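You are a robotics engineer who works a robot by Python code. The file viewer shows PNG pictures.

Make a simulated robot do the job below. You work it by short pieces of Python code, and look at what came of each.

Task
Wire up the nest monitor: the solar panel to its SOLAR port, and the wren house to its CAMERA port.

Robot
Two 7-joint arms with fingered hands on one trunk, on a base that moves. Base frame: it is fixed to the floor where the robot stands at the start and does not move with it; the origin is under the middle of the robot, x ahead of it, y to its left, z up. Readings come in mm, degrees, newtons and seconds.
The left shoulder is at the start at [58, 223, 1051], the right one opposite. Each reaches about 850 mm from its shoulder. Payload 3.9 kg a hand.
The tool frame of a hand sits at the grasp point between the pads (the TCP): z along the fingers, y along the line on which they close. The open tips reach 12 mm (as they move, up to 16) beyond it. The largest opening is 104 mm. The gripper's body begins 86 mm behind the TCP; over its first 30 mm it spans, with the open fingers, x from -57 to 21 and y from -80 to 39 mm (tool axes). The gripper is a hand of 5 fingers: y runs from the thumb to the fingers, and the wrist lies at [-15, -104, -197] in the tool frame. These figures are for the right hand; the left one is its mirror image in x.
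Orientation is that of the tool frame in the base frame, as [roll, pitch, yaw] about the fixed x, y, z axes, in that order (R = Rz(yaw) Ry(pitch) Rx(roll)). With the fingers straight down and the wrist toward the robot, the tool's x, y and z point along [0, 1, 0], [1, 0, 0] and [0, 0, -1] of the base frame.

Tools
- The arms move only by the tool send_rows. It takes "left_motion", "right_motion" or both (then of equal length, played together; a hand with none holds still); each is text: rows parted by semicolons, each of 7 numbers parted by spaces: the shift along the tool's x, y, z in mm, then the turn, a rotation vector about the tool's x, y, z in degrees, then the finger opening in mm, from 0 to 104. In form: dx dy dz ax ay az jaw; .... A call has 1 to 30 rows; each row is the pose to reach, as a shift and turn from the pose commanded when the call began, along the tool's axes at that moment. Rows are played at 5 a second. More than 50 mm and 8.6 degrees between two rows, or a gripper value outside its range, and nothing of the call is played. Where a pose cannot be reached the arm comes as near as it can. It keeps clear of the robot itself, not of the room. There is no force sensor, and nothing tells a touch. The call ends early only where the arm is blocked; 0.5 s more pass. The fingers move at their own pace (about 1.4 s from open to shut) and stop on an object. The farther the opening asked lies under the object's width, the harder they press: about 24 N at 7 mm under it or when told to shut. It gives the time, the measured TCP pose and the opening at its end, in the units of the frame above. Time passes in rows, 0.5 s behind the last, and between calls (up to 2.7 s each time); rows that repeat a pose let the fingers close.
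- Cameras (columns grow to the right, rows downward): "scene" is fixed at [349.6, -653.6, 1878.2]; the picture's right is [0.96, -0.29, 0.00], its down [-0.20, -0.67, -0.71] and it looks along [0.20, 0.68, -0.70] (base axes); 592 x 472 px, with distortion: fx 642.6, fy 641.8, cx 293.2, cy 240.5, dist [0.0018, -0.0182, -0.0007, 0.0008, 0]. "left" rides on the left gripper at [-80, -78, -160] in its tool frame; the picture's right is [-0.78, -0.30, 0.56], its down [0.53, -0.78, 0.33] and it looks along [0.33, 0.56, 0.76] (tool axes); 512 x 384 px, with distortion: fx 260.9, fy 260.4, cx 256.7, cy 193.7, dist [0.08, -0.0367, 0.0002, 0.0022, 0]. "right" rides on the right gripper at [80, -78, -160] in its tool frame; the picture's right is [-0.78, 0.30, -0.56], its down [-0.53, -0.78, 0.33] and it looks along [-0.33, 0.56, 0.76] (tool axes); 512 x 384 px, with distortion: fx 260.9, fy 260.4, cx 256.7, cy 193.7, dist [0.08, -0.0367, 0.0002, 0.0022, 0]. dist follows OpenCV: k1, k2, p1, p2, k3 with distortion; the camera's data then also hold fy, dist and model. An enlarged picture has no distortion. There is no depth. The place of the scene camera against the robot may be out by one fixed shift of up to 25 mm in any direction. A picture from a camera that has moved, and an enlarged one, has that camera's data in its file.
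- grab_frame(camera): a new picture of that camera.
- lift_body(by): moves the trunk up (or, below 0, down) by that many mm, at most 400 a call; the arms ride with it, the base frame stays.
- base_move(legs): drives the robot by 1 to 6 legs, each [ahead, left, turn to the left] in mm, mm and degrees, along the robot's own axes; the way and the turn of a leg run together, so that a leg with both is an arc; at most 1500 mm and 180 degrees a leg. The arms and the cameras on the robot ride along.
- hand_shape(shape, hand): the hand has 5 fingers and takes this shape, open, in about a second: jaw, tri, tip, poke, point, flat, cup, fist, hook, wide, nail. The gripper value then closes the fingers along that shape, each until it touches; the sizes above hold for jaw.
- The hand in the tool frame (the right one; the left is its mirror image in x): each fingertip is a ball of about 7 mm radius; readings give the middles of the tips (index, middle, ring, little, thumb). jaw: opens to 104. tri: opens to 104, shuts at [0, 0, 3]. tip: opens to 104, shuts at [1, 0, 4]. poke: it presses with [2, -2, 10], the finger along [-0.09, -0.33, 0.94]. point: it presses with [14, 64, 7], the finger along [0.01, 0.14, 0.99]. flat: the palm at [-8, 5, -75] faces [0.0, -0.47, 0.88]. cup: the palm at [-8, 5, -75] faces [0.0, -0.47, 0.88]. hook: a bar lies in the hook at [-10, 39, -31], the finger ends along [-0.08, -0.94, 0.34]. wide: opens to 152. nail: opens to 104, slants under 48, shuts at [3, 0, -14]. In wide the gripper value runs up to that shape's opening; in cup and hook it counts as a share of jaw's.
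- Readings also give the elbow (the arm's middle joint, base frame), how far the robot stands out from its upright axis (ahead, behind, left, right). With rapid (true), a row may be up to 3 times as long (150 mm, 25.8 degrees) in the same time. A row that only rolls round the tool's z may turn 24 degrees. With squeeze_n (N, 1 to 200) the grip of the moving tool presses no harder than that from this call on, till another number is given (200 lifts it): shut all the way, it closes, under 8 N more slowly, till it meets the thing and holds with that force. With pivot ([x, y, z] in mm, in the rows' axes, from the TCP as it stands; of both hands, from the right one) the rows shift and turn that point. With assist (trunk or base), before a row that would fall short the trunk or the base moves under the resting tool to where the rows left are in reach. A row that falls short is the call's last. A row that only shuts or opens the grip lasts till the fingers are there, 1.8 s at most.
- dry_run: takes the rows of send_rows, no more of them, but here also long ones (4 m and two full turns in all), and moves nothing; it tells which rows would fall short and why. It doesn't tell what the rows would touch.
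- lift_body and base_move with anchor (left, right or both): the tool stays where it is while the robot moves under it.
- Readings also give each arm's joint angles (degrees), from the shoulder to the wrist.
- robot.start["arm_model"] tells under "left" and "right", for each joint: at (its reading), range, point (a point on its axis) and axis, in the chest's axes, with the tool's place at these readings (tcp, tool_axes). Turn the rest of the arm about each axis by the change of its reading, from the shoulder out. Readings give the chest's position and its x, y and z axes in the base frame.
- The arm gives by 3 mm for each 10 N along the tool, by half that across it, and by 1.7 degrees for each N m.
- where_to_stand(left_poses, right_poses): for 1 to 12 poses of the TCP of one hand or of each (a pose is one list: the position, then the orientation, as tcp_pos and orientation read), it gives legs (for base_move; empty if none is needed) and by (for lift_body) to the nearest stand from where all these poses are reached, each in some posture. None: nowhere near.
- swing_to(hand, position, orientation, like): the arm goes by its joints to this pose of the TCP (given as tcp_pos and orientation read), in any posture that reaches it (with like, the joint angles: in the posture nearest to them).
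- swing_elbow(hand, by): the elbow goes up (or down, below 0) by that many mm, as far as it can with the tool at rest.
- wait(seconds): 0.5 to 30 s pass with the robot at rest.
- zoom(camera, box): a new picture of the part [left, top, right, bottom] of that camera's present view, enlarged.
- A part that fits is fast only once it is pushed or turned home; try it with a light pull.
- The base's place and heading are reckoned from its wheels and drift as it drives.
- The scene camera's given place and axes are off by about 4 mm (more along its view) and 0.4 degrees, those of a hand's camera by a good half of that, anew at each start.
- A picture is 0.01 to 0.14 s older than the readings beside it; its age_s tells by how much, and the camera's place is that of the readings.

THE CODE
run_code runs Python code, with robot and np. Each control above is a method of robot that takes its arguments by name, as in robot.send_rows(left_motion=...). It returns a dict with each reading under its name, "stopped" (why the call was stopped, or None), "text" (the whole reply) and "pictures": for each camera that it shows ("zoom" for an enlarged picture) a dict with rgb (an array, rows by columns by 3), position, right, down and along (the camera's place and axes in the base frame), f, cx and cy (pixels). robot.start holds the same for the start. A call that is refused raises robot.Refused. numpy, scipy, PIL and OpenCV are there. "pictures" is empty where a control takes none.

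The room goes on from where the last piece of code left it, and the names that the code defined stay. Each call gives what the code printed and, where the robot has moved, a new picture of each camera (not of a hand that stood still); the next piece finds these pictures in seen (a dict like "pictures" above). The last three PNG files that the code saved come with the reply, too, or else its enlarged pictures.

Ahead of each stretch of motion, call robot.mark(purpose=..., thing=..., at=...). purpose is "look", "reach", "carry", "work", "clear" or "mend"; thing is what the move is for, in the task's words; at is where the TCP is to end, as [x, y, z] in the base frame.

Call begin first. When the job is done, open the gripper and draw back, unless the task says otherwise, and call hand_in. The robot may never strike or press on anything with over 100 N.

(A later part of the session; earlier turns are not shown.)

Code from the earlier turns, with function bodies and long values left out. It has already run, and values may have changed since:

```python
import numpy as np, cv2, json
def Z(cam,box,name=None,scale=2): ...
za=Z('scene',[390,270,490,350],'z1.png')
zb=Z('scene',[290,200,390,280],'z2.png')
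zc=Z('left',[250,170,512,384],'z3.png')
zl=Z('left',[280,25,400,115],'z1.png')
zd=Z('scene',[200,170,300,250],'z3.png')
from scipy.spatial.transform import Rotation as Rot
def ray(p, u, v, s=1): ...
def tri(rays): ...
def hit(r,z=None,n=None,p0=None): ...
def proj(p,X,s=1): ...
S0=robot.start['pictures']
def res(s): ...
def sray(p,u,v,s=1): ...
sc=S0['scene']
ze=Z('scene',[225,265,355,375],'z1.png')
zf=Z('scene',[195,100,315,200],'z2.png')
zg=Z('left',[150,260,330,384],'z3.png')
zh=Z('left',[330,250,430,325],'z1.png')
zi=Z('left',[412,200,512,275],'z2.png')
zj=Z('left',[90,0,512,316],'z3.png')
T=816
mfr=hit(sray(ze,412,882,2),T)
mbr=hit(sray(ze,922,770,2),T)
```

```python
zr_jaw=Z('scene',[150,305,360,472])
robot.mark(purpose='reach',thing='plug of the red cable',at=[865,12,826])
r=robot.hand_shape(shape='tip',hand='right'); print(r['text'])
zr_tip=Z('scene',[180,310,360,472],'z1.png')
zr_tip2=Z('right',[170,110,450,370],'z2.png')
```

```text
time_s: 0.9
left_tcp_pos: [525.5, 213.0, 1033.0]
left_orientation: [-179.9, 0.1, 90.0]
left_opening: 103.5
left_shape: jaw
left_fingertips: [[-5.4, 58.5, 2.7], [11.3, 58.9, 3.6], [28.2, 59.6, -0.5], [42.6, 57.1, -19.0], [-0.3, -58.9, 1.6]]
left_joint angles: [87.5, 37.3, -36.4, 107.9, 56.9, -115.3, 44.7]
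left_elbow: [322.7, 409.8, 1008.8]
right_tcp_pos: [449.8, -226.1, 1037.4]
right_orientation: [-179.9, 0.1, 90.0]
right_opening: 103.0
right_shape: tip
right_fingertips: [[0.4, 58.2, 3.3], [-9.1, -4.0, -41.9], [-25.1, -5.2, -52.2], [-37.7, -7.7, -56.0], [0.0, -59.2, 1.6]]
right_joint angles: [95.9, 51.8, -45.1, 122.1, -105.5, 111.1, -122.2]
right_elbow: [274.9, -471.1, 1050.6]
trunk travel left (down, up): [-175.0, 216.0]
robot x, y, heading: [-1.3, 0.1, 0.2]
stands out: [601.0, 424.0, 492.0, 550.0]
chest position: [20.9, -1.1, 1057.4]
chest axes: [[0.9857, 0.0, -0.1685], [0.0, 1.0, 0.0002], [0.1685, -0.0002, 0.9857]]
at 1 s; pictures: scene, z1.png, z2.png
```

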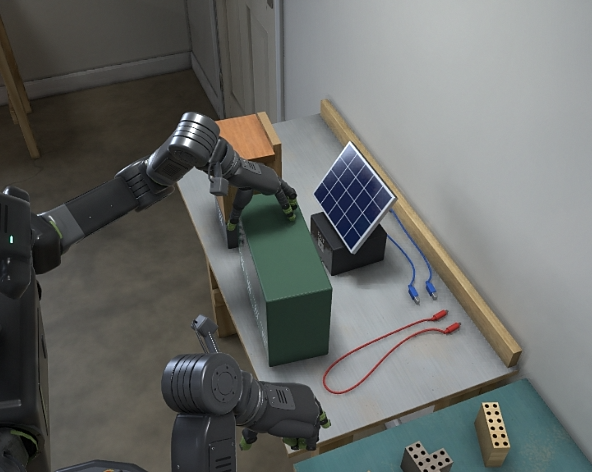

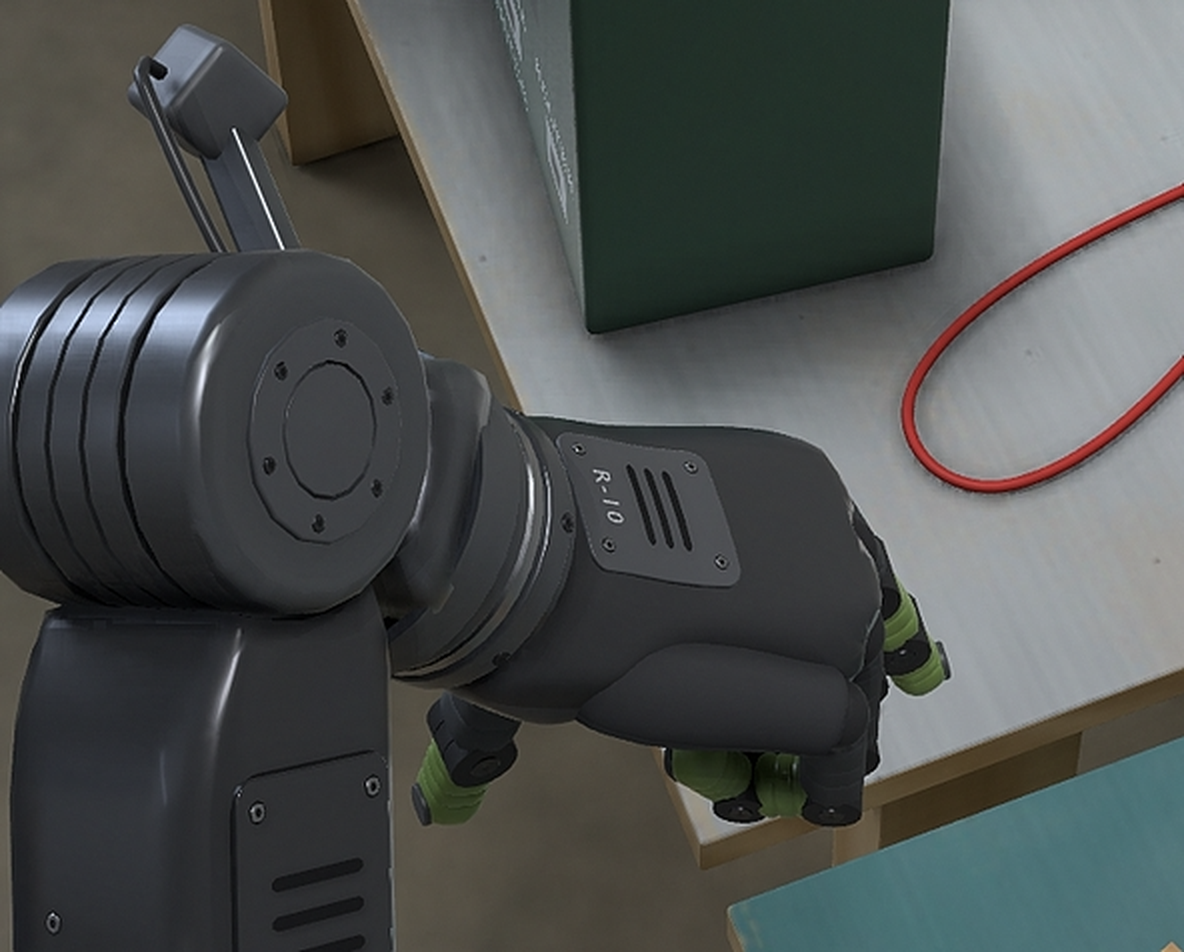

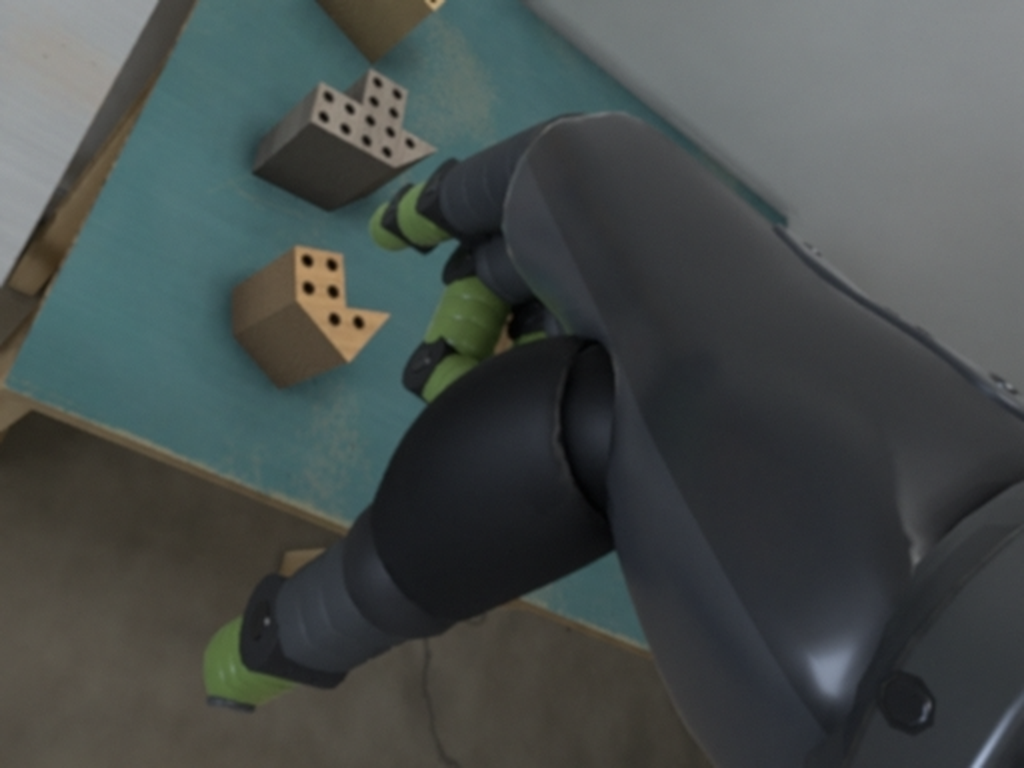

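```python
def pose(r,h):
    return np.array(r[h+'_tcp_pos'],float), Rot.from_euler('xyz',r[h+'_orientation'],degrees=True).as_matrix()
pR,RR=pose(r,'right'); pL,RL=pose(r,'left')
def toR(ry):  # ray -> right tool frame
    return RR.T@(ry[0]-pR), RR.T@ry[1]
def toLm(ry):
    m=np.array([-1,1,1]); return m*(RL.T@(ry[0]-pL)), m*(RL.T@ry[1])
print('thumb IP',tri([toLm(sray(zd,405,606,2)),toR(ray(zr_tip2,268,621,2))]))
print('thumb IP other',hit(toR(sray(zr_tip,485,765,2)),n=np.array([1,0,0]),p0=np.array([-10,0,0])))
def onx(ry,x): return hit(ry,n=np.array([1.,0,0]),p0=np.array([x,0,0]))
for n,uv,x in [('idx PIP',(1010,438),18),('idx DIP',(1062,530),15),('idx MCP',(925,240),14),('thumb base',(545,235),8),('thumb mid',(505,350),5),('thumb MCP',(460,440),3),('palm corner',(900,220),24),('mid PIP',(1097,313),-2)]:
    print(n,onx(toLm(sray(zd,*uv,2)),x))
for n,uv,x in [('little PIP',(832,808),-50),('little DIP',(737,808),-47),('little MCP',(835,700),-47),('little base',(600,710),-45),('idx DIP',(905,655),-5),('flange',(500,660),-47)]:
    print(n,onx(toR(sray(zr_tip,*uv,2)),x))
print('mid DIP',onx(toR(ray(zr_tip2,423,365,2)),-1),'mid PIP',onx(toR(ray(zr_tip2,462,258,2)),0))
print('cam',tri([toLm(sray(zd,225,200,2)),toR(sray(zr_tip,210,92,2))]))
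```

```text
thumb IP (array([  9. , -55. , -19.5]), [0.5, 0.5])
thumb IP other [-10.  -54.4 -17.9]
idx PIP [ 18.   42.  -38.2]
idx DIP [ 15.   51.3 -13.7]
idx MCP [ 14.   29.9 -78.3]
thumb base [  8.  -28.1 -88.3]
thumb mid [  5.  -34.9 -64.5]
thumb MCP [  3.  -42.6 -46.3]
palm corner [ 24.   23.4 -91.8]
mid PIP [ -2.   62.2 -42.7]
little PIP [-50.   17.3 -31.7]
little DIP [-47.   -4.3 -37.9]
little MCP [-47.   18.1 -74.4]
little base [-45.  -34.3 -93.5]
idx DIP [-5.  50.7 -6.9]
flange [ -47.   -55.3 -128.1]
mid DIP [ -1.    1.1 -29.3] mid PIP [  0.   27.7 -34. ]
cam (array([  82.7,  -86.7, -168.3]), [0.1, 0.1])
at 1 s; pictures: none, as the robot has not moved
```

```python
def yawR(a): return Rot.from_euler('z',a,degrees=True).as_matrix()
s0=np.array([678.8,221,816.]); Rs=yawR(6.3)
for n,uv in dict(fr_top=(505,596),fl_top=(245,186),port=(361,532),pl_tl=(333,439),pl_br=(392,627),pl_tr=(395,541),pl_bl=(331,527)).items():
    X=hit(sray(zb,*uv,2),n=Rs[:,0],p0=s0); print(n,X,Rs.T@(X-s0))
X=hit(sray(zb,1150,403,2),n=Rs[:,1],p0=s0); print('br top',X,Rs.T@(X-s0))
print('panel',tri([sray(zb,727,627,2),ray(zj,478,320,2)]),hit(sray(zb,768,641,2),n=Rs[:,1],p0=np.array([704.2,183,919])))
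# wren house
w0=np.array([476,367.,816])
print('wren base bottom',hit(sray(zd,333,936,2),T),hit(sray(zd,455,917,2),T))
print('wren base top edge', hit(sray(zd,303,627,2),900),hit(sray(zd,188,312,2),900),hit(ray(zg,475,636,2),900),hit(ray(zg,205,765,2),900),hit(ray(zg,443,487,2),900))
for yaw in (0,3):
    Rw=yawR(yaw)
    for n,uv in dict(back_top_r=(841,414),back_top_r2=(763,428),back_low=(846,745)).items():
        X=hit(sray(zf,*uv,2),n=Rw[:,1],p0=w0); print(yaw,n,X)
    for n,uv in dict(roof_br=(780,517),roof_br_low=(781,580),roof_r=(520,568)).items():
        X=hit(sray(zf,*uv,2),n=Rw[:,1],p0=w0+[0,-10,0]); print(yaw,n,X)
print('rail',hit(sray(za,535,0,2),T),hit(sray(za,1184,880,2),T),hit(ray(zl,0,556,2),T),hit(ray(zl,605,0,2),T))
zk=Z('scene',[470,300,550,380],'z1.png')
zm=Z('scene',[160,100,260,260],'z2.png')
zn=Z('scene',[180,250,400,472],'z3.png')
```

```text
fr_top [678.5 223.8 896. ] [ 0.   2.8 80. ]
fl_top [665.9 337.6 898.9] [ -0.  117.3  82.9]
port [672.  282.5 857.8] [ 0.  61.9 41.8]
pl_tl [670.5 295.9 870. ] [ 0.  75.4 54. ]
pl_br [673.6 267.8 846.2] [ 0.  47.1 30.2]
pl_tr [673.6 268.3 868.6] [ 0.  47.6 52.6]
pl_bl [670.6 295.3 847.3] [ 0.  74.8 31.3]
br top [807.1 235.2 898. ] [129.1   0.   82. ]
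panel (array([703.5, 182.5, 920.5]), [0.7, 0.7]) [712.4 183.9 913.8]
wren base bottom [478.8 369.7 816. ] [502.7 368.  816. ]
wren base top edge [478.8 367.4 900. ] [476.5 461.8 900. ] [472.9 368.8 900. ] [470.6 452.5 900. ] [502.2 368.6 900. ]
0 back_top_r [ 608.4  367.  1086.9]
0 back_top_r2 [ 591.   367.  1086.8]
0 back_low [608.3 367.  996. ]
0 roof_br [ 591.7  357.  1070.3]
0 roof_br_low [ 591.6  357.  1053.4]
0 roof_r [ 534.4  357.  1069.1]
3 back_top_r [ 610.3  374.  1081.6]
3 back_top_r2 [ 592.6  373.1 1082.2]
3 back_low [610.2 374.  990.1]
3 roof_br [ 593.3  363.1 1065.5]
3 roof_br_low [ 593.2  363.1 1048.5]
3 roof_r [ 535.   360.1 1066.7]
rail [905.7 173.9 816. ] [922.6 -41.9 816. ] [904.4 167.1 816. ] [919.1  -5.2 816. ]
at 1 s; pictures: z1.png, z2.png, z3.png
```

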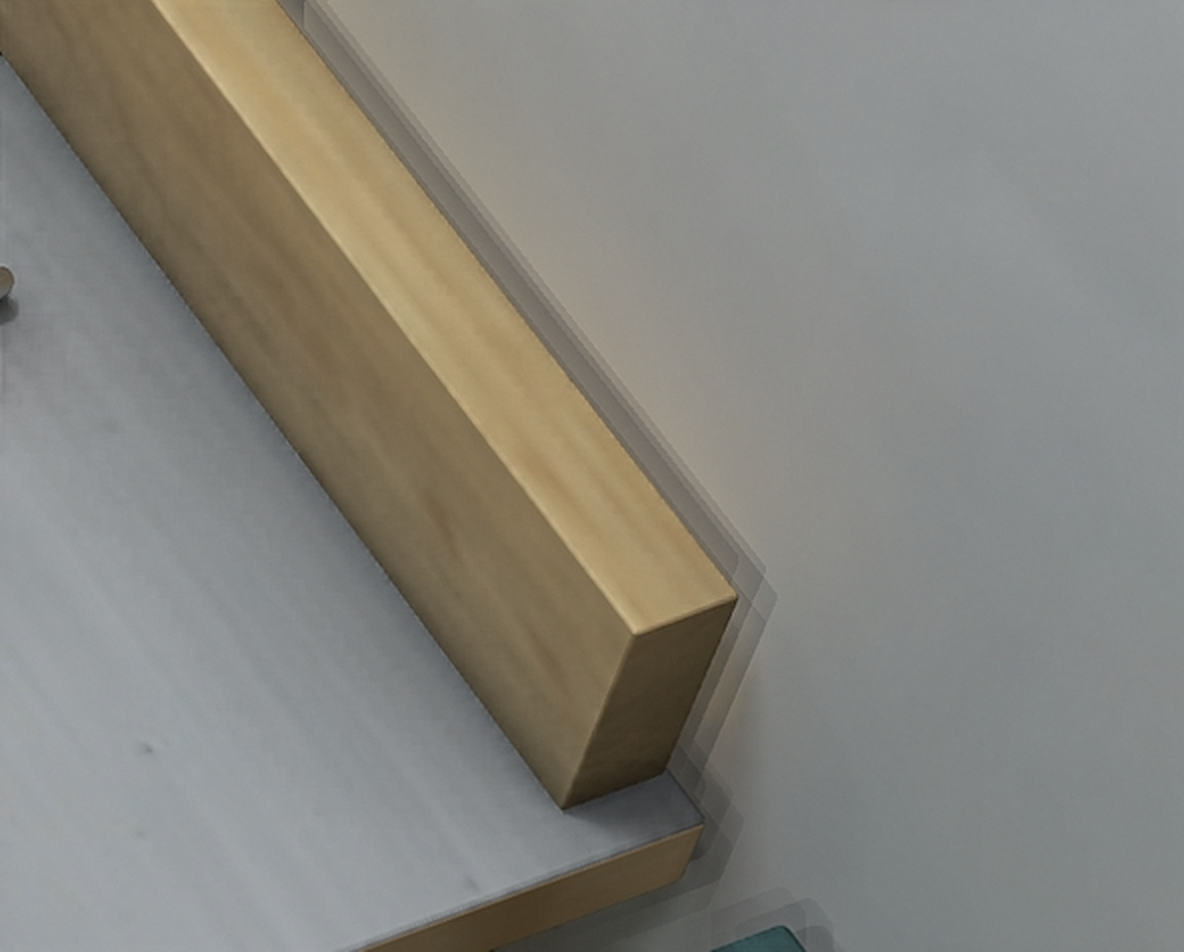

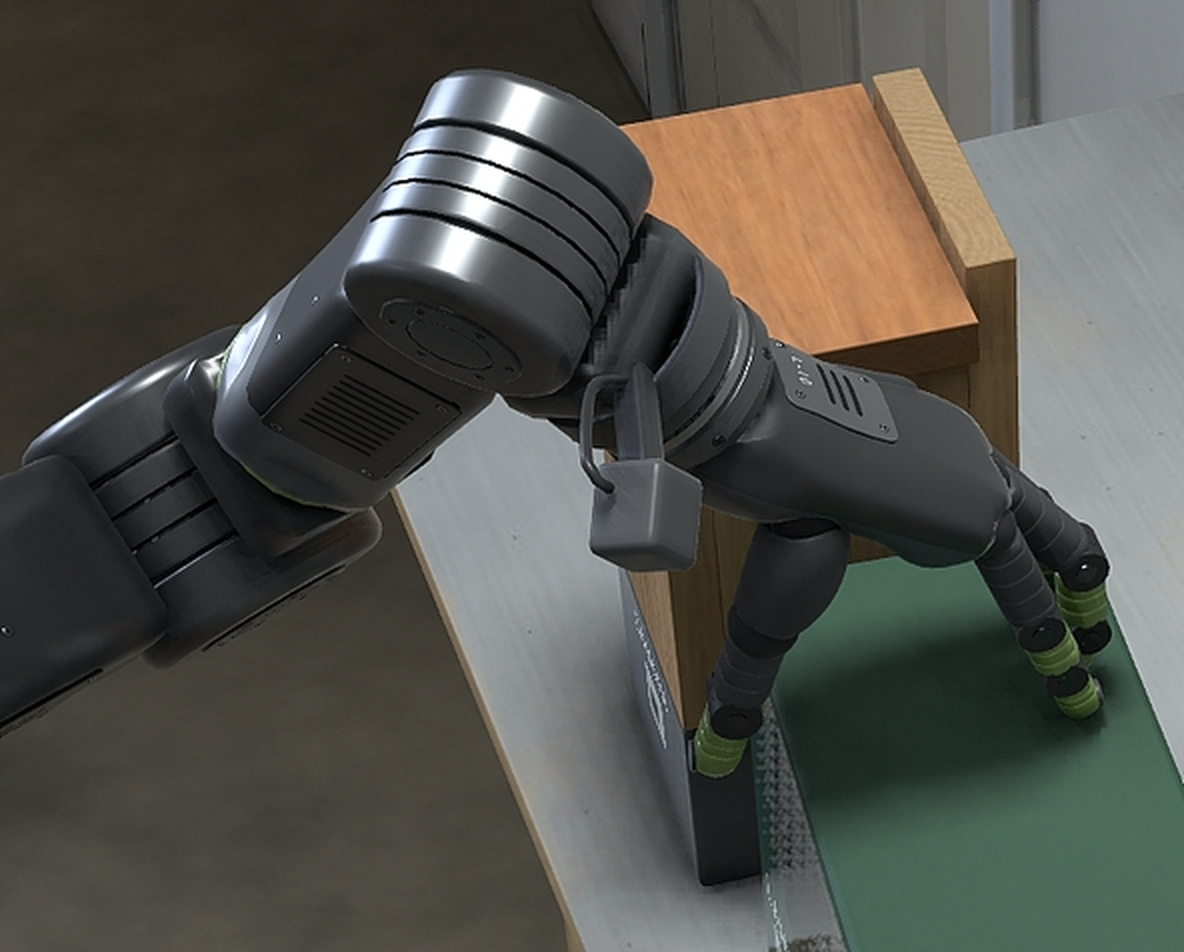

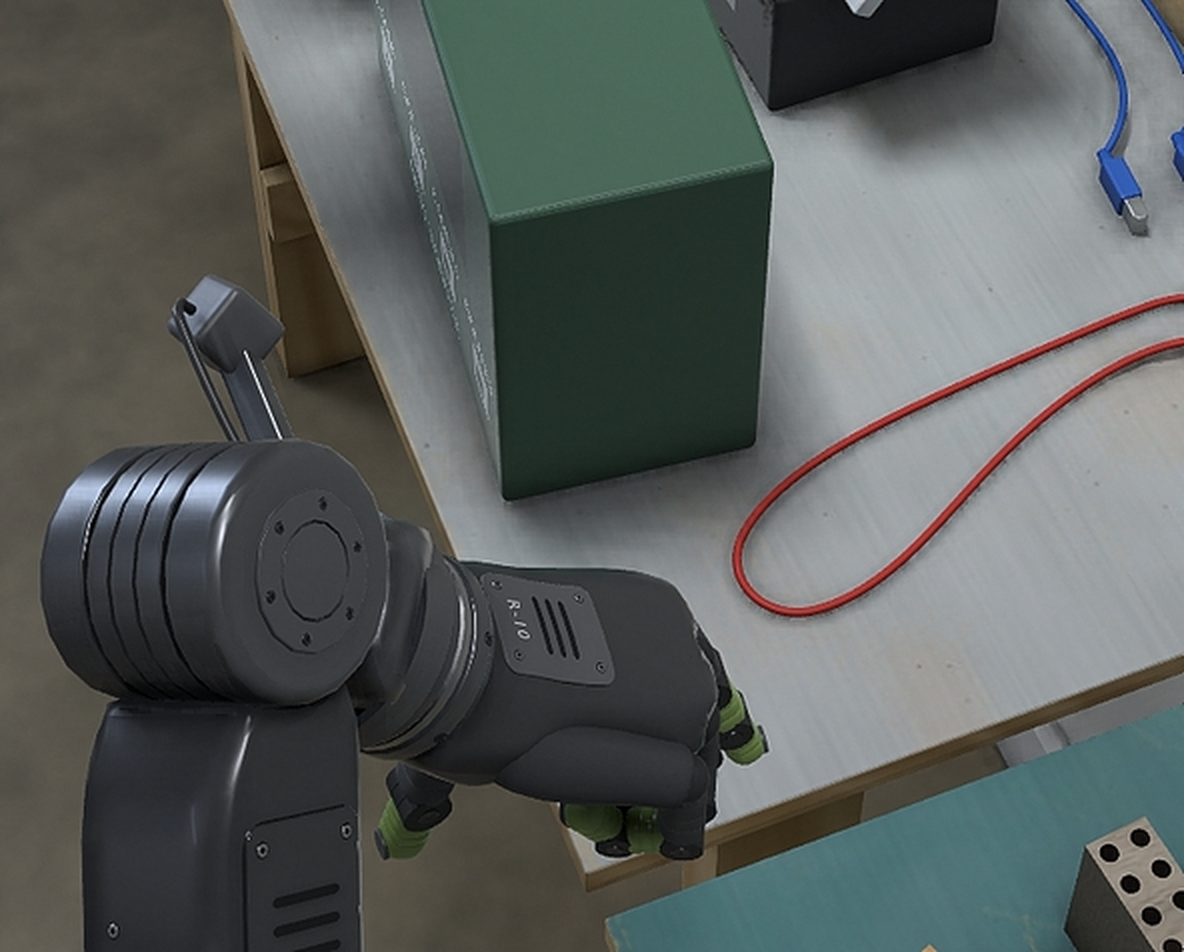

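```python
b=hit(sray(zk,567,808,2),T); print(b,hit(sray(zk,634,634,2),n=yawR(4.5)[:,1],p0=b),hit(sray(zk,737,597,2),n=yawR(4.5)[:,1],p0=b))
print('roof',hit(sray(zf,596,133,2),1068),hit(sray(zf,210,201,2),1068),hit(sray(zf,686,108,2),1085))
# red cable length
cab=[(1184,298),(1100,325),(1000,368),(900,412),(820,458),(760,508),(738,555),(750,595),(800,612),(860,590),(920,545),(980,478),(1050,412),(1120,362),(1184,342)]
P=np.array([hit(sray(zn,*c,2),818) for c in cab]); P=np.vstack([[833.5,43,822],P,[844,5.6,822]]); print(P, np.linalg.norm(np.diff(P,axis=0),axis=1).sum()); REDPATH=P
def box(corner,R,size):
    size=np.array(size,float); return dict(c=np.array(corner,float)+R@(size/2),R=R,h=size/2)
pa=np.array([703.5,182.5,920.5]); pu=np.array([793.9,191.4,1041.8])-pa; pv=Rs[:,1]
pu-= (pu@pv)*pv; pl=np.linalg.norm(pu); pu/=pl; Rp=np.stack([pu,pv,np.cross(pu,pv)],1)
ENV=dict(monitor=box([484,30,816],yawR(-1.3),[120,281,200]),
 sbase=box(s0,Rs,[130,121,82]),
 panel=box(pa-Rp[:,2]*12,Rp,[pl,204,12]),
 wren=box([475,367,816],yawR(1),[134,118,271]),
 roof=box([445,356,1048],yawR(1),[148,142,23]),
 table=box([470,-150,791],yawR(4.5),[483,960,25]),
 rail=box([927,-102,816],yawR(4.5),[22,930,62]),
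 wall=box([975,-300,0],yawR(4.5),[100,1200,2400]))
print(Rp,pl)
def sdf(b,X):
    q=np.abs((X-b['c'])@b['R'])-b['h']
    return np.linalg.norm(np.maximum(q,0),axis=-1)+np.minimum(q.max(-1),0)
def chain(pts,n=3):
    pts=np.array(pts,float); out=[]
    for a,b in zip(pts[:-1],pts[1:]):
        for t in np.linspace(0,1,n,endpoint=False): out.append(a+(b-a)*t)
    out.append(pts[-1]); return out
def handmodel(op=13,h='right'):
    t=(op-13)/90
    I=(1-t)*np.array([(11,28,-78,12),(8,36,-36,10),(4,27,-10,8),(1,13,3,7)])+t*np.array([(11,28,-78,12),(7,43,-38,10),(4,52,-13,8),(0.4,58,3,7)])
    Th=(1-t)*np.array([(2,-28,-88,17),(0,-24,-62,15),(0,-23,-44,11),(0,-19,-16,9),(0,-13,3,7)])+t*np.array([(2,-28,-88,17),(0,-35,-64,15),(0,-43,-46,11),(0,-55,-19,9),(0,-59,2,7)])
    S=chain(I)+chain(Th)
    S+=chain([(-8,30,-80,11),(-9,28,-33,9.5),(-9,2,-28,8.5),(-9,-4,-42,7)])
    S+=chain([(-28,28,-80,11),(-27,24,-35,9.5),(-26,-1,-36,8.5),(-25,-5,-52,7)])
    S+=chain([(-46,18,-74,12),(-44,17,-33,9),(-41,-4,-38,8),(-38,-8,-56,7)])
    S+=chain([(9,22,-88,15),(4,-40,-118,20)],4)+chain([(-44,14,-78,14),(-40,-36,-108,18)],4)+chain([(-16,22,-88,16),(-16,-35,-118,24)],3)
    S+=[(-15,-58,-136,37),(-15,-72,-154,40),(-15,-104,-197,58)]
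    S+=chain([(20,-72,-156,10),(68,-84,-166,10)])+[(83,-86,-168,22)]
    S=np.array(S,float)
    if h=='left': S[:,0]*=-1
    return S
def clear(p,R,S,env=None,skip=(),detail=False):
    env=env or ENV
    X=p+S[:,:3]@R.T; best=(1e9,None,None); det={}
    for n,b in env.items():
        if n in skip: continue
        d=sdf(b,X)-S[:,3]; i=d.argmin(); det[n]=(round(float(d[i]),1),S[i,:3].round().tolist())
        if d[i]<best[0]: best=(round(float(d[i]),1),n,S[i,:3].round().tolist())
    return det if detail else best
def grip(a,roll,th,sx):
    # a plug axis, roll about a (0: fingers from above), th tilt toward the tip, sx: plug points to sx*tool x
    a=np.array(a,float);a/=np.linalg.norm(a)
    d=np.array([0,0,-1.]);d-=(d@a)*a;d/=np.linalg.norm(d)
    d=Rot.from_rotvec(a*np.radians(roll)).apply(d)
    t=np.radians(th); z=np.cos(t)*d+np.sin(t)*a; x=sx*(np.cos(t)*a-np.sin(t)*d)
    return np.stack([x,np.cross(z,x),z],1)
PS=np.array([672,282,858.]); aS=Rs[:,0]
out=[]
for h in('right','left'):
    S=handmodel(13,h)
    for sx in(1,-1):
        for roll in range(-110,111,5):
            for th in range(-50,51,3):
                R=grip(aS,roll,th,sx)
                c=min([clear(PS-aS*d-3*R[:,2],R,S) for d in(14,26)],key=lambda t:t[0])
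                out.append((c[0],h,sx,roll,th,c[1],c[2]))
out.sort(key=lambda t:-t[0])
for key in [('right',1),('right',-1),('left',1),('left',-1)]:
    print(key); 
    for o in [o for o in out if o[1:3]==key][:6]: print('  ',o)
```

```text
[ 927.8 -102.6  816. ] [ 926.8 -102.7  864.7] [ 946.1 -101.1  864.9]
roof [ 590.5  513.9 1068. ] [ 499.1  512.2 1068. ] [ 607.1  492.7 1085. ]
[[833.5  43.  822. ]
 [829.9  48.9 818. ]
 [784.4  45.4 818. ]
 [728.9  35.4 818. ]
 [674.6  25.1 818. ]
 [630.3  11.5 818. ]
 [595.2  -6.4 818. ]
 [577.8 -27.1 818. ]
 [576.3 -48.  818. ]
 [594.5 -62.4 818. ]
 [623.5 -59.4 818. ]
 [657.3 -45.3 818. ]
 [696.4 -19.6 818. ]
 [741.4   5.2 818. ]
 [784.5  22.5 818. ]
 [818.5  24.7 818. ]
 [844.    5.6 822. ]] 598.8634038354887
[[ 0.6 -0.1 -0.8]
 [ 0.1  1.  -0.1]
 [ 0.8  0.   0.6]] 151.53846741195477
('right', 1)
   (-9.1, 'right', 1, -15, -14, 'sbase', [7.0, 33.0, -27.0])
   (-9.4, 'right', 1, 65, -2, 'monitor', [-44.0, 17.0, -33.0])
   (-9.4, 'right', 1, 70, -2, 'monitor', [-44.0, 17.0, -33.0])
   (-9.5, 'right', 1, 55, -2, 'monitor', [-44.0, 17.0, -33.0])
   (-9.5, 'right', 1, 60, -2, 'monitor', [-44.0, 17.0, -33.0])
   (-9.5, 'right', 1, 75, -2, 'monitor', [-44.0, 17.0, -33.0])
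('right', -1)
   (-13.3, 'right', -1, -10, 7, 'sbase', [-27.0, 24.0, -35.0])
   (-13.4, 'right', -1, -10, 10, 'monitor', [83.0, -86.0, -168.0])
   (-13.5, 'right', -1, -5, 7, 'monitor', [83.0, -86.0, -168.0])
   (-14.7, 'right', -1, -10, 4, 'panel', [-45.0, 18.0, -60.0])
   (-14.9, 'right', -1, -5, 4, 'panel', [-45.0, 18.0, -60.0])
   (-15.0, 'right', -1, -15, 10, 'sbase', [-27.0, 24.0, -35.0])
('left', 1)
   (-15.4, 'left', 1, 20, 10, 'sbase', [27.0, 24.0, -35.0])
   (-15.7, 'left', 1, 0, -2, 'panel', [46.0, 18.0, -74.0])
   (-15.8, 'left', 1, 10, 1, 'sbase', [27.0, 24.0, -35.0])
   (-16.1, 'left', 1, 15, 7, 'sbase', [27.0, 24.0, -35.0])
   (-16.2, 'left', 1, 15, 10, 'monitor', [15.0, -72.0, -154.0])
   (-16.8, 'left', 1, 5, -2, 'panel', [46.0, 18.0, -74.0])
('left', -1)
   (-7.7, 'left', -1, 60, -8, 'sbase', [-0.0, -24.0, -56.0])
   (-7.8, 'left', -1, 55, -8, 'sbase', [-0.0, -24.0, -62.0])
   (-8.7, 'left', -1, 20, -11, 'monitor', [44.0, 17.0, -33.0])
   (-9.0, 'left', -1, 50, -8, 'sbase', [-0.0, -24.0, -62.0])
   (-9.1, 'left', -1, 15, -14, 'sbase', [-7.0, 33.0, -27.0])
   (-9.2, 'left', -1, 15, -11, 'monitor', [44.0, 17.0, -33.0])
at 1 s; pictures: none, as the robot has not moved
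```

```python
ENV['rail']=box([927,-102,816],yawR(4.5),[20,930,49]); ENV['wall']=box([968,-300,0],yawR(4.5),[100,1200,2400])
ENV['roof']=box([445,356,1048],yawR(1),[148,158,23]); ENV['wren']=box([475,367,816],yawR(1),[134,126,271])
ENV0={k:dict(v) for k,v in ENV.items()}
C0=ENV0['sbase']['c'].copy()
def movedenv(dx,dy,dyaw):
    e={k:dict(v) for k,v in ENV0.items()}; Q=yawR(dyaw); f=lambda X:C0+Q@(X-C0)+[dx,dy,0]
    for k in('sbase','panel'): e[k]['c']=f(e[k]['c']); e[k]['R']=Q@e[k]['R']
    return e,f(PS),Q@aS
def clear_many(ps,Rs_,S,env,names):
    X=ps[:,None,:]+np.einsum('nij,kj->nki',Rs_,S[:,:3])
    return np.min([ (sdf(env[n],X)-S[:,3]).min(1) for n in names],0)
combos=[(roll,th) for roll in range(-110,111,5) for th in range(-30,61,3)]
for mv in [(40,0,0),(35,0,10),(35,0,20),(30,0,25),(20,0,25),(0,0,25),(30,-20,22),(35,0,-20)]:
    e,P,a=movedenv(*mv); print(mv,P,a)
    for h in('right','left'):
        S=handmodel(13,h); S=S[np.linalg.norm(S[:,:3],axis=1)>22]
        for sx in(1,-1):
            RR_=np.array([grip(a,ro,th,sx) for ro,th in combos])
            c=np.min([clear_many(P-a*d-3*RR_[:,:,2],RR_,S,e,['monitor','sbase','panel','wren','roof','table']) for d in(15,30)],0)
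            i=np.argsort(-c)[:3]; print('   ',h,sx,[(combos[j],round(c[j],1)) for j in i])
```

```text
(40, 0, 0) [712. 282. 858.] [1.  0.1 0. ]
    right 1 [((50, 9), np.float64(2.4)), ((60, 6), np.float64(1.1)), ((55, 6), np.float64(1.1))]
    right -1 [((-5, 6), np.float64(-11.7)), ((-10, 9), np.float64(-12.5)), ((-15, 12), np.float64(-12.9))]
    left 1 [((5, 9), np.float64(-10.1)), ((0, 6), np.float64(-10.3)), ((5, 6), np.float64(-11.4))]
    left -1 [((45, 6), np.float64(3.4)), ((50, 6), np.float64(3.4)), ((40, 6), np.float64(3.2))]
(35, 0, 10) [709.1 270.8 858. ] [1.  0.3 0. ]
    right 1 [((75, 12), np.float64(5.3)), ((50, 12), np.float64(3.7)), ((70, 12), np.float64(3.5))]
    right -1 [((15, 6), np.float64(-9.0)), ((20, 6), np.float64(-9.8)), ((25, 9), np.float64(-11.2))]
    left 1 [((5, 6), np.float64(-11.7)), ((10, 9), np.float64(-12.5)), ((15, 12), np.float64(-12.9))]
    left -1 [((55, 15), np.float64(6.6)), ((50, 15), np.float64(6.6)), ((45, 15), np.float64(6.6))]
(35, 0, 20) [713.  260.2 858. ] [0.9 0.4 0. ]
    right 1 [((75, 21), np.float64(7.4)), ((70, 18), np.float64(7.2)), ((65, 18), np.float64(7.2))]
    right -1 [((30, 21), np.float64(-4.1)), ((10, 15), np.float64(-4.9)), ((20, 18), np.float64(-5.3))]
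    left 1 [((5, 6), np.float64(-11.7)), ((10, 9), np.float64(-12.5)), ((15, 12), np.float64(-12.9))]
    left -1 [((50, 27), np.float64(8.7)), ((40, 24), np.float64(8.2)), ((50, 24), np.float64(8.2))]
(30, 0, 25) [710.7 255.2 858. ] [0.9 0.5 0. ]
    right 1 [((70, 24), np.float64(8.2)), ((70, 21), np.float64(7.7)), ((65, 21), np.float64(7.7))]
    right -1 [((25, 24), np.float64(-1.2)), ((20, 24), np.float64(-2.1)), ((15, 21), np.float64(-2.3))]
    left 1 [((5, 6), np.float64(-11.7)), ((10, 9), np.float64(-12.5)), ((15, 12), np.float64(-12.9))]
    left -1 [((50, 30), np.float64(9.1)), ((45, 27), np.float64(8.7)), ((50, 27), np.float64(8.7))]
(20, 0, 25) [700.7 255.2 858. ] [0.9 0.5 0. ]
    right 1 [((70, 21), np.float64(7.7)), ((75, 21), np.float64(7.4)), ((75, 18), np.float64(7.2))]
    right -1 [((25, 21), np.float64(-3.6)), ((30, 21), np.float64(-4.1)), ((15, 18), np.float64(-4.4))]
    left 1 [((5, 6), np.float64(-11.7)), ((10, 9), np.float64(-12.5)), ((15, 12), np.float64(-12.9))]
    left -1 [((45, 21), np.float64(7.7)), ((50, 21), np.float64(7.7)), ((50, 24), np.float64(7.6))]
(0, 0, 25) [680.7 255.2 858. ] [0.9 0.5 0. ]
    right 1 [((75, 15), np.float64(6.6)), ((70, 15), np.float64(6.6)), ((75, 18), np.float64(5.8))]
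    right -1 [((10, 9), np.float64(-7.1)), ((15, 9), np.float64(-7.6)), ((20, 12), np.float64(-7.9))]
    left 1 [((20, 12), np.float64(-13.1)), ((25, 15), np.float64(-14.3)), ((5, 0), np.float64(-14.6))]
    left -1 [((50, 6), np.float64(3.4)), ((55, 9), np.float64(3.3)), ((55, 6), np.float64(3.2))]
(30, -20, 22) [709.1 238.2 858. ] [0.9 0.5 0. ]
    right 1 [((70, 21), np.float64(7.7)), ((75, 21), np.float64(7.4)), ((75, 18), np.float64(7.2))]
    right -1 [((25, 21), np.float64(-3.6)), ((30, 21), np.float64(-4.1)), ((15, 18), np.float64(-4.4))]
    left 1 [((5, 6), np.float64(-11.7)), ((10, 9), np.float64(-12.5)), ((15, 12), np.float64(-12.9))]
    left -1 [((50, 27), np.float64(8.5)), ((45, 24), np.float64(8.2)), ((50, 24), np.float64(8.2))]
(35, 0, -20) [708.8 304.5 858. ] [ 1.  -0.2  0. ]
    right 1 [((-55, 15), np.float64(6.0)), ((-35, 12), np.float64(5.7)), ((-55, 12), np.float64(5.7))]
    right -1 [((-5, 6), np.float64(-11.7)), ((-10, 9), np.float64(-12.5)), ((-25, 18), np.float64(-12.8))]
    left 1 [((-25, 6), np.float64(-12.4)), ((-15, 3), np.float64(-13.0)), ((-30, 6), np.float64(-13.1))]
    left -1 [((-70, 9), np.float64(3.3)), ((-75, 9), np.float64(3.3)), ((-80, 9), np.float64(3.3))]
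at 1 s; pictures: none, as the robot has not moved
```

```python
print('trestle foot',hit(sray(zn,290,376,2),0),hit(sray(zn,365,358,2),0))
for z in (100,200,300): print('base corner',z,hit(ray(S0['right'],20,365),z),hit(ray(S0['right'],0,343),z),hit(sray(sc,140,468),z),hit(sray(sc,100,461),z))
print('teal',tri([sray(zn,606,920,2),ray(S0['right'],138,238)]),tri([sray(sc,524,378),ray(S0['right'],235,48)]), 'brick',tri([sray(sc,481,403),ray(S0['right'],252,80)]))
print('trestle2 feet',hit(ray(S0['right'],80,260),0),hit(ray(S0['right'],110,268),0))
AM=robot.start['arm_model']
def fk(h,q):
    m=AM[h]; R=np.eye(3); t=np.zeros(3); pts=[]; axs=[]
    for i in range(7):
        ax=np.array(m['axis'][i]); pt=np.array(m['point'][i]); pts.append(R@pt+t); axs.append(R@ax)
        Q=Rot.from_rotvec(ax/np.linalg.norm(ax)*np.radians(q[i]-m['at'][i])).as_matrix()
        t=R@(pt-Q@pt)+t; R=R@Q
    return R@np.array(m['tcp'])+t, R@np.array(m['tool_axes']).T, np.array(pts), np.array(axs)
def chest(r): return np.array(r['chest position'],float), np.array(r['chest axes'],float).T
cp,cR=chest(r)
p,R,pts,axs=fk('right',r['right_joint angles']); print(cp+cR@p,(cR@R),cp+pts@cR.T)
d=robot.dry_run(right_motion='0 100 0 0 0 0 30; 100 250 100 0 0 0 30; 240 420 210 0 0 0 30'); print(d)
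```

```text
trestle foot [470.  745.8   0. ] [534.4 746.1  -0. ]
base corner 100 [ 224.8 -141.6  100. ] [256.7 -66.5 100. ] [147.3 279.  100. ] [ 38.4 333.4 100. ]
base corner 200 [ 238.3 -142.2  200. ] [267.3 -73.9 200. ] [157.4 225.4 200. ] [ 54.7 276.8 200. ]
base corner 300 [ 251.8 -142.7  300. ] [277.8 -81.3 300. ] [167.6 171.8 300. ] [ 71.  220.1 300. ]
teal (array([ 474. , -174.1,  819.2]), [1.3, 1.3]) (array([ 942.1, -134.4,  822.6]), [0.7, 0.7]) brick (array([ 805.8, -191.5,  887.3]), [0.2, 0.2])
trestle2 feet [ 536.9 -101.8    0. ] [ 552.3 -204.6    0. ]
[ 448.4 -227.7 1038.5] [[ 0.  1. -0.]
 [ 1. -0.  0.]
 [ 0. -0. -1.]] [[  58.2 -154.4 1051.4]
 [  58.2 -223.9 1051.4]
 [ 118.9 -301.2 1047.5]
 [ 272.4 -472.7 1051.7]
 [ 306.8 -405.  1115. ]
 [ 344.  -242.8 1235.8]
 [ 377.1 -242.8 1191.9]]
{'stopped': None, 'text': 'right hand would fall short: row 3 (row 3: the arm is stretched; short by 135.0 mm and 0.0 degrees; no clear posture reaches the last pose from here; it does with the base 200.0 mm ahead and 0.0 to the left; with assist the robot looks for a place from which the rows are in reach)\nright fingertips at the last pose, as now bent (base frame): [[927.0, 14.0, 824.0], [865.0, 4.0, 869.0], [862.0, -12.0, 879.0], [861.0, -24.0, 883.0], [810.0, 13.0, 825.0]]', 'right hand would fall short': 'row 3 (row 3: the arm is stretched; short by 135.0 mm and 0.0 degrees; no clear posture reaches the last pose from here; it does with the base 200.0 mm ahead and 0.0 to the left; with assist the robot looks for a place from which the rows are in reach)', 'right fingertips at the last pose, as now bent (base frame)': [[927.0, 14.0, 824.0], [865.0, 4.0, 869.0], [862.0, -12.0, 879.0], [861.0, -24.0, 883.0], [810.0, 13.0, 825.0]], 'pictures': {}}
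at 1 s; pictures: scene
```

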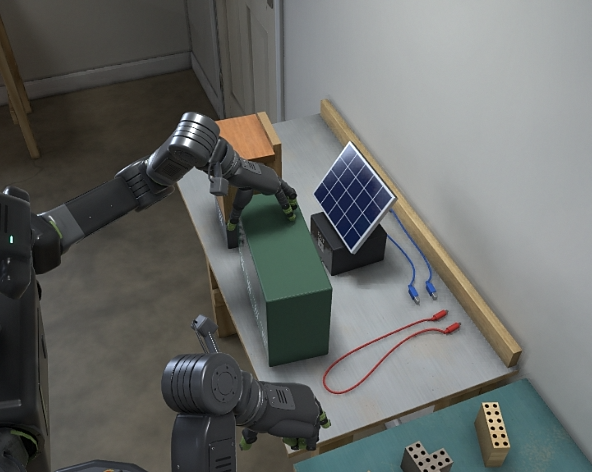

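```python
ENV0['teal']=box([474,-174,794]-yawR(4.5)@np.array([0,700,0]),yawR(4.5),[470,700,26]); ENV0['bricks']=box([660,-420,820],yawR(4.5),[190,240,72])
ENV=ENV0
def rotm(ax,a):
    x,y,z=ax;c=np.cos(a);s=np.sin(a);C=1-c
    return np.array([[c+x*x*C,x*y*C-z*s,x*z*C+y*s],[y*x*C+z*s,c+y*y*C,y*z*C-x*s],[z*x*C-y*s,z*y*C+x*s,c+z*z*C]])
_AM={h:dict(ax=np.array([np.array(a)/np.linalg.norm(a) for a in AM[h]['axis']]),pt=np.array(AM[h]['point']),at=np.array(AM[h]['at']),tcp=np.array(AM[h]['tcp']),R=Rot.from_matrix(np.array(AM[h]['tool_axes']).T).as_matrix(),rg=np.array(AM[h]['range'])) for h in AM}
def fk(h,q):
    m=_AM[h]; R=np.eye(3); t=np.zeros(3); pts=np.zeros((7,3)); axs=np.zeros((7,3)); dq=np.radians(np.array(q)-m['at'])
    for i in range(7):
        pts[i]=R@m['pt'][i]+t; axs[i]=R@m['ax'][i]; Q=rotm(m['ax'][i],dq[i]); t=R@(m['pt'][i]-Q@m['pt'][i])+t; R=R@Q
    return R@m['tcp']+t,R@m['R'],pts,axs
def ik(h,p,R,q0,iters=60,mid=0.0):
    q=np.array(q0,float); rg=_AM[h]['rg']
    for it in range(iters):
        pp,RR,pts,axs=fk(h,q); E=R@RR.T
        e=np.r_[(p-pp)/300,Rot.from_matrix(E).as_rotvec()]
        if np.linalg.norm(e)<1e-3: return q,True
        J=np.vstack([np.cross(axs,pp-pts).T/300,axs.T])
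        W=np.ones(7)
        for k in range(2):
            Jw=J*W; dq=W*(Jw.T@np.linalg.solve(Jw@Jw.T+1e-3*np.eye(6),e))
            sat=((q<=rg[:,0]+1e-6)&(dq<0))|((q>=rg[:,1]-1e-6)&(dq>0))
            if not sat.any(): break
            W[sat]=0
        dq=np.degrees(dq); m=np.abs(dq).max()
        if m>25: dq*=25/m
        q=np.clip(q+dq,rg[:,0],rg[:,1])
    return q,False
def chest_at(bx,by,yaw=0,dz=0):
    Q=yawR(yaw); return np.array([bx,by,0])+Q@np.array([22,0,1057.4+dz]), Q@Rot.from_euler('y',9.7,degrees=True).as_matrix()
def armspheres(h,q,ch):
    _,_,pts,_=fk(h,q); P=ch[0]+pts@ch[1].T
    S=[np.r_[P[1]+(P[3]-P[1])*t,62] for t in(.4,.6,.8,1)]+[np.r_[P[3]+(P[5]-P[3])*t,rr] for t,rr in((.2,60),(.4,55),(.6,52),(.8,50),(1,58))]
    return np.array(S),P
def envclear(S,env):
    b=min(((sdf(v,S[:,:3])-S[:,3]).min(),k) for k,v in env.items()); return round(float(b[0]),1),b[1]
def torsoclear(S,ch):
    b=dict(c=ch[0]+ch[1]@np.array([10,0,-150]),R=ch[1],h=np.array([120,130,260]))
    return round(float((sdf(b,S[:,:3])-S[:,3]).min()),1)
rng=np.random.default_rng(0)
def iksols(h,p,R,ch,env,n=24):
    pc=ch[1].T@(p-ch[0]); Rc=ch[1].T@R; rg=_AM[h]['rg']; out=[]
    w=pc+Rc@np.array([-15 if h=='right' else 15,-104.4,-197.3])
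    if np.linalg.norm(w-_AM[h]['pt'][1])>650: return []
    for i in range(n):
        q0=rg[:,0]+(rg[:,1]-rg[:,0])*(0.15+0.7*rng.random(7))
        q,ok=ik(h,pc,Rc,q0,40)
        if ok:
            S,P=armspheres(h,q,ch); marg=np.min(np.minimum(q-rg[:,0],rg[:,1]-q))
            out.append(dict(q=q,marg=round(float(marg),1),env=envclear(S,env),torso=torsoclear(S[2:],ch),elbow=P[3]))
    return out
def best(sols,k=1):
    return sorted(sols,key=lambda s:-min(s['marg']*2,s['env'][0],s['torso'],60)-0.05*s['marg'])[:k]
B1=np.array([828.,119,825]);B2=np.array([868.5,119,825]);aB=np.array([0,-1.,0])
for mv in [(0,0,0),(25,0,22)]:
    e,_,_=movedenv(*mv)
    for nm,B in(('B1',B1),('B2',B2)):
        for h,sx in(('left',-1),('right',-1)):
            S=handmodel(28,h); S=S[S[:,2]<-8]
            print(mv,nm,h,[(ro,th,clear(B-3*grip(aB,ro,th,sx)[:,2]+[0,0,1],grip(aB,ro,th,sx),S,e,skip=('table',))[:2]) for ro in (0,15) for th in(-20,0,15,30)])
print(grip(aB,15,0,-1))
zt=Z('scene',[0,180,240,472],'z1.png')
```

```text
(0, 0, 0) B1 left [(0, -20, (35.9, 'rail')), (0, 0, (13.9, 'panel')), (0, 15, (-25.9, 'panel')), (0, 30, (-36.0, 'panel')), (15, -20, (14.7, 'monitor')), (15, 0, (11.4, 'monitor')), (15, 15, (-28.6, 'panel')), (15, 30, (-38.8, 'panel'))]
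(0, 0, 0) B1 right [(0, -20, (34.5, 'panel')), (0, 0, (-8.5, 'panel')), (0, 15, (-27.5, 'panel')), (0, 30, (-36.2, 'panel')), (15, -20, (18.0, 'monitor')), (15, 0, (7.6, 'panel')), (15, 15, (-17.5, 'panel')), (15, 30, (-39.1, 'panel'))]
(0, 0, 0) B2 left [(0, -20, (-4.4, 'rail')), (0, 0, (-5.4, 'rail')), (0, 15, (-49.0, 'panel')), (0, 30, (-59.8, 'panel')), (15, -20, (6.0, 'rail')), (15, 0, (4.0, 'panel')), (15, 15, (-33.8, 'panel')), (15, 30, (-56.4, 'panel'))]
(0, 0, 0) B2 right [(0, -20, (-5.5, 'rail')), (0, 0, (-15.3, 'panel')), (0, 15, (-21.9, 'panel')), (0, 30, (-56.9, 'panel')), (15, -20, (6.2, 'rail')), (15, 0, (-24.7, 'panel')), (15, 15, (-15.1, 'panel')), (15, 30, (-42.4, 'panel'))]
(25, 0, 22) B1 left [(0, -20, (35.9, 'rail')), (0, 0, (8.7, 'panel')), (0, 15, (-12.4, 'panel')), (0, 30, (-34.6, 'panel')), (15, -20, (14.7, 'monitor')), (15, 0, (2.0, 'panel')), (15, 15, (-11.0, 'panel')), (15, 30, (-23.8, 'panel'))]
(25, 0, 22) B1 right [(0, -20, (34.8, 'rail')), (0, 0, (33.7, 'rail')), (0, 15, (2.7, 'panel')), (0, 30, (-23.9, 'panel')), (15, -20, (18.0, 'monitor')), (15, 0, (12.1, 'monitor')), (15, 15, (6.5, 'panel')), (15, 30, (-16.3, 'panel'))]
(25, 0, 22) B2 left [(0, -20, (-4.4, 'rail')), (0, 0, (-5.4, 'rail')), (0, 15, (-18.4, 'panel')), (0, 30, (-41.6, 'panel')), (15, -20, (6.0, 'rail')), (15, 0, (6.2, 'rail')), (15, 15, (-23.7, 'panel')), (15, 30, (-42.5, 'panel'))]
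(25, 0, 22) B2 right [(0, -20, (-5.5, 'rail')), (0, 0, (-6.7, 'rail')), (0, 15, (-25.9, 'panel')), (0, 30, (-29.4, 'panel')), (15, -20, (6.2, 'rail')), (15, 0, (5.2, 'rail')), (15, 15, (-18.0, 'panel')), (15, 30, (-30.1, 'panel'))]
[[-0.   1.   0.3]
 [ 1.   0.   0. ]
 [-0.   0.3 -1. ]]
at 1 s; pictures: z1.png
```

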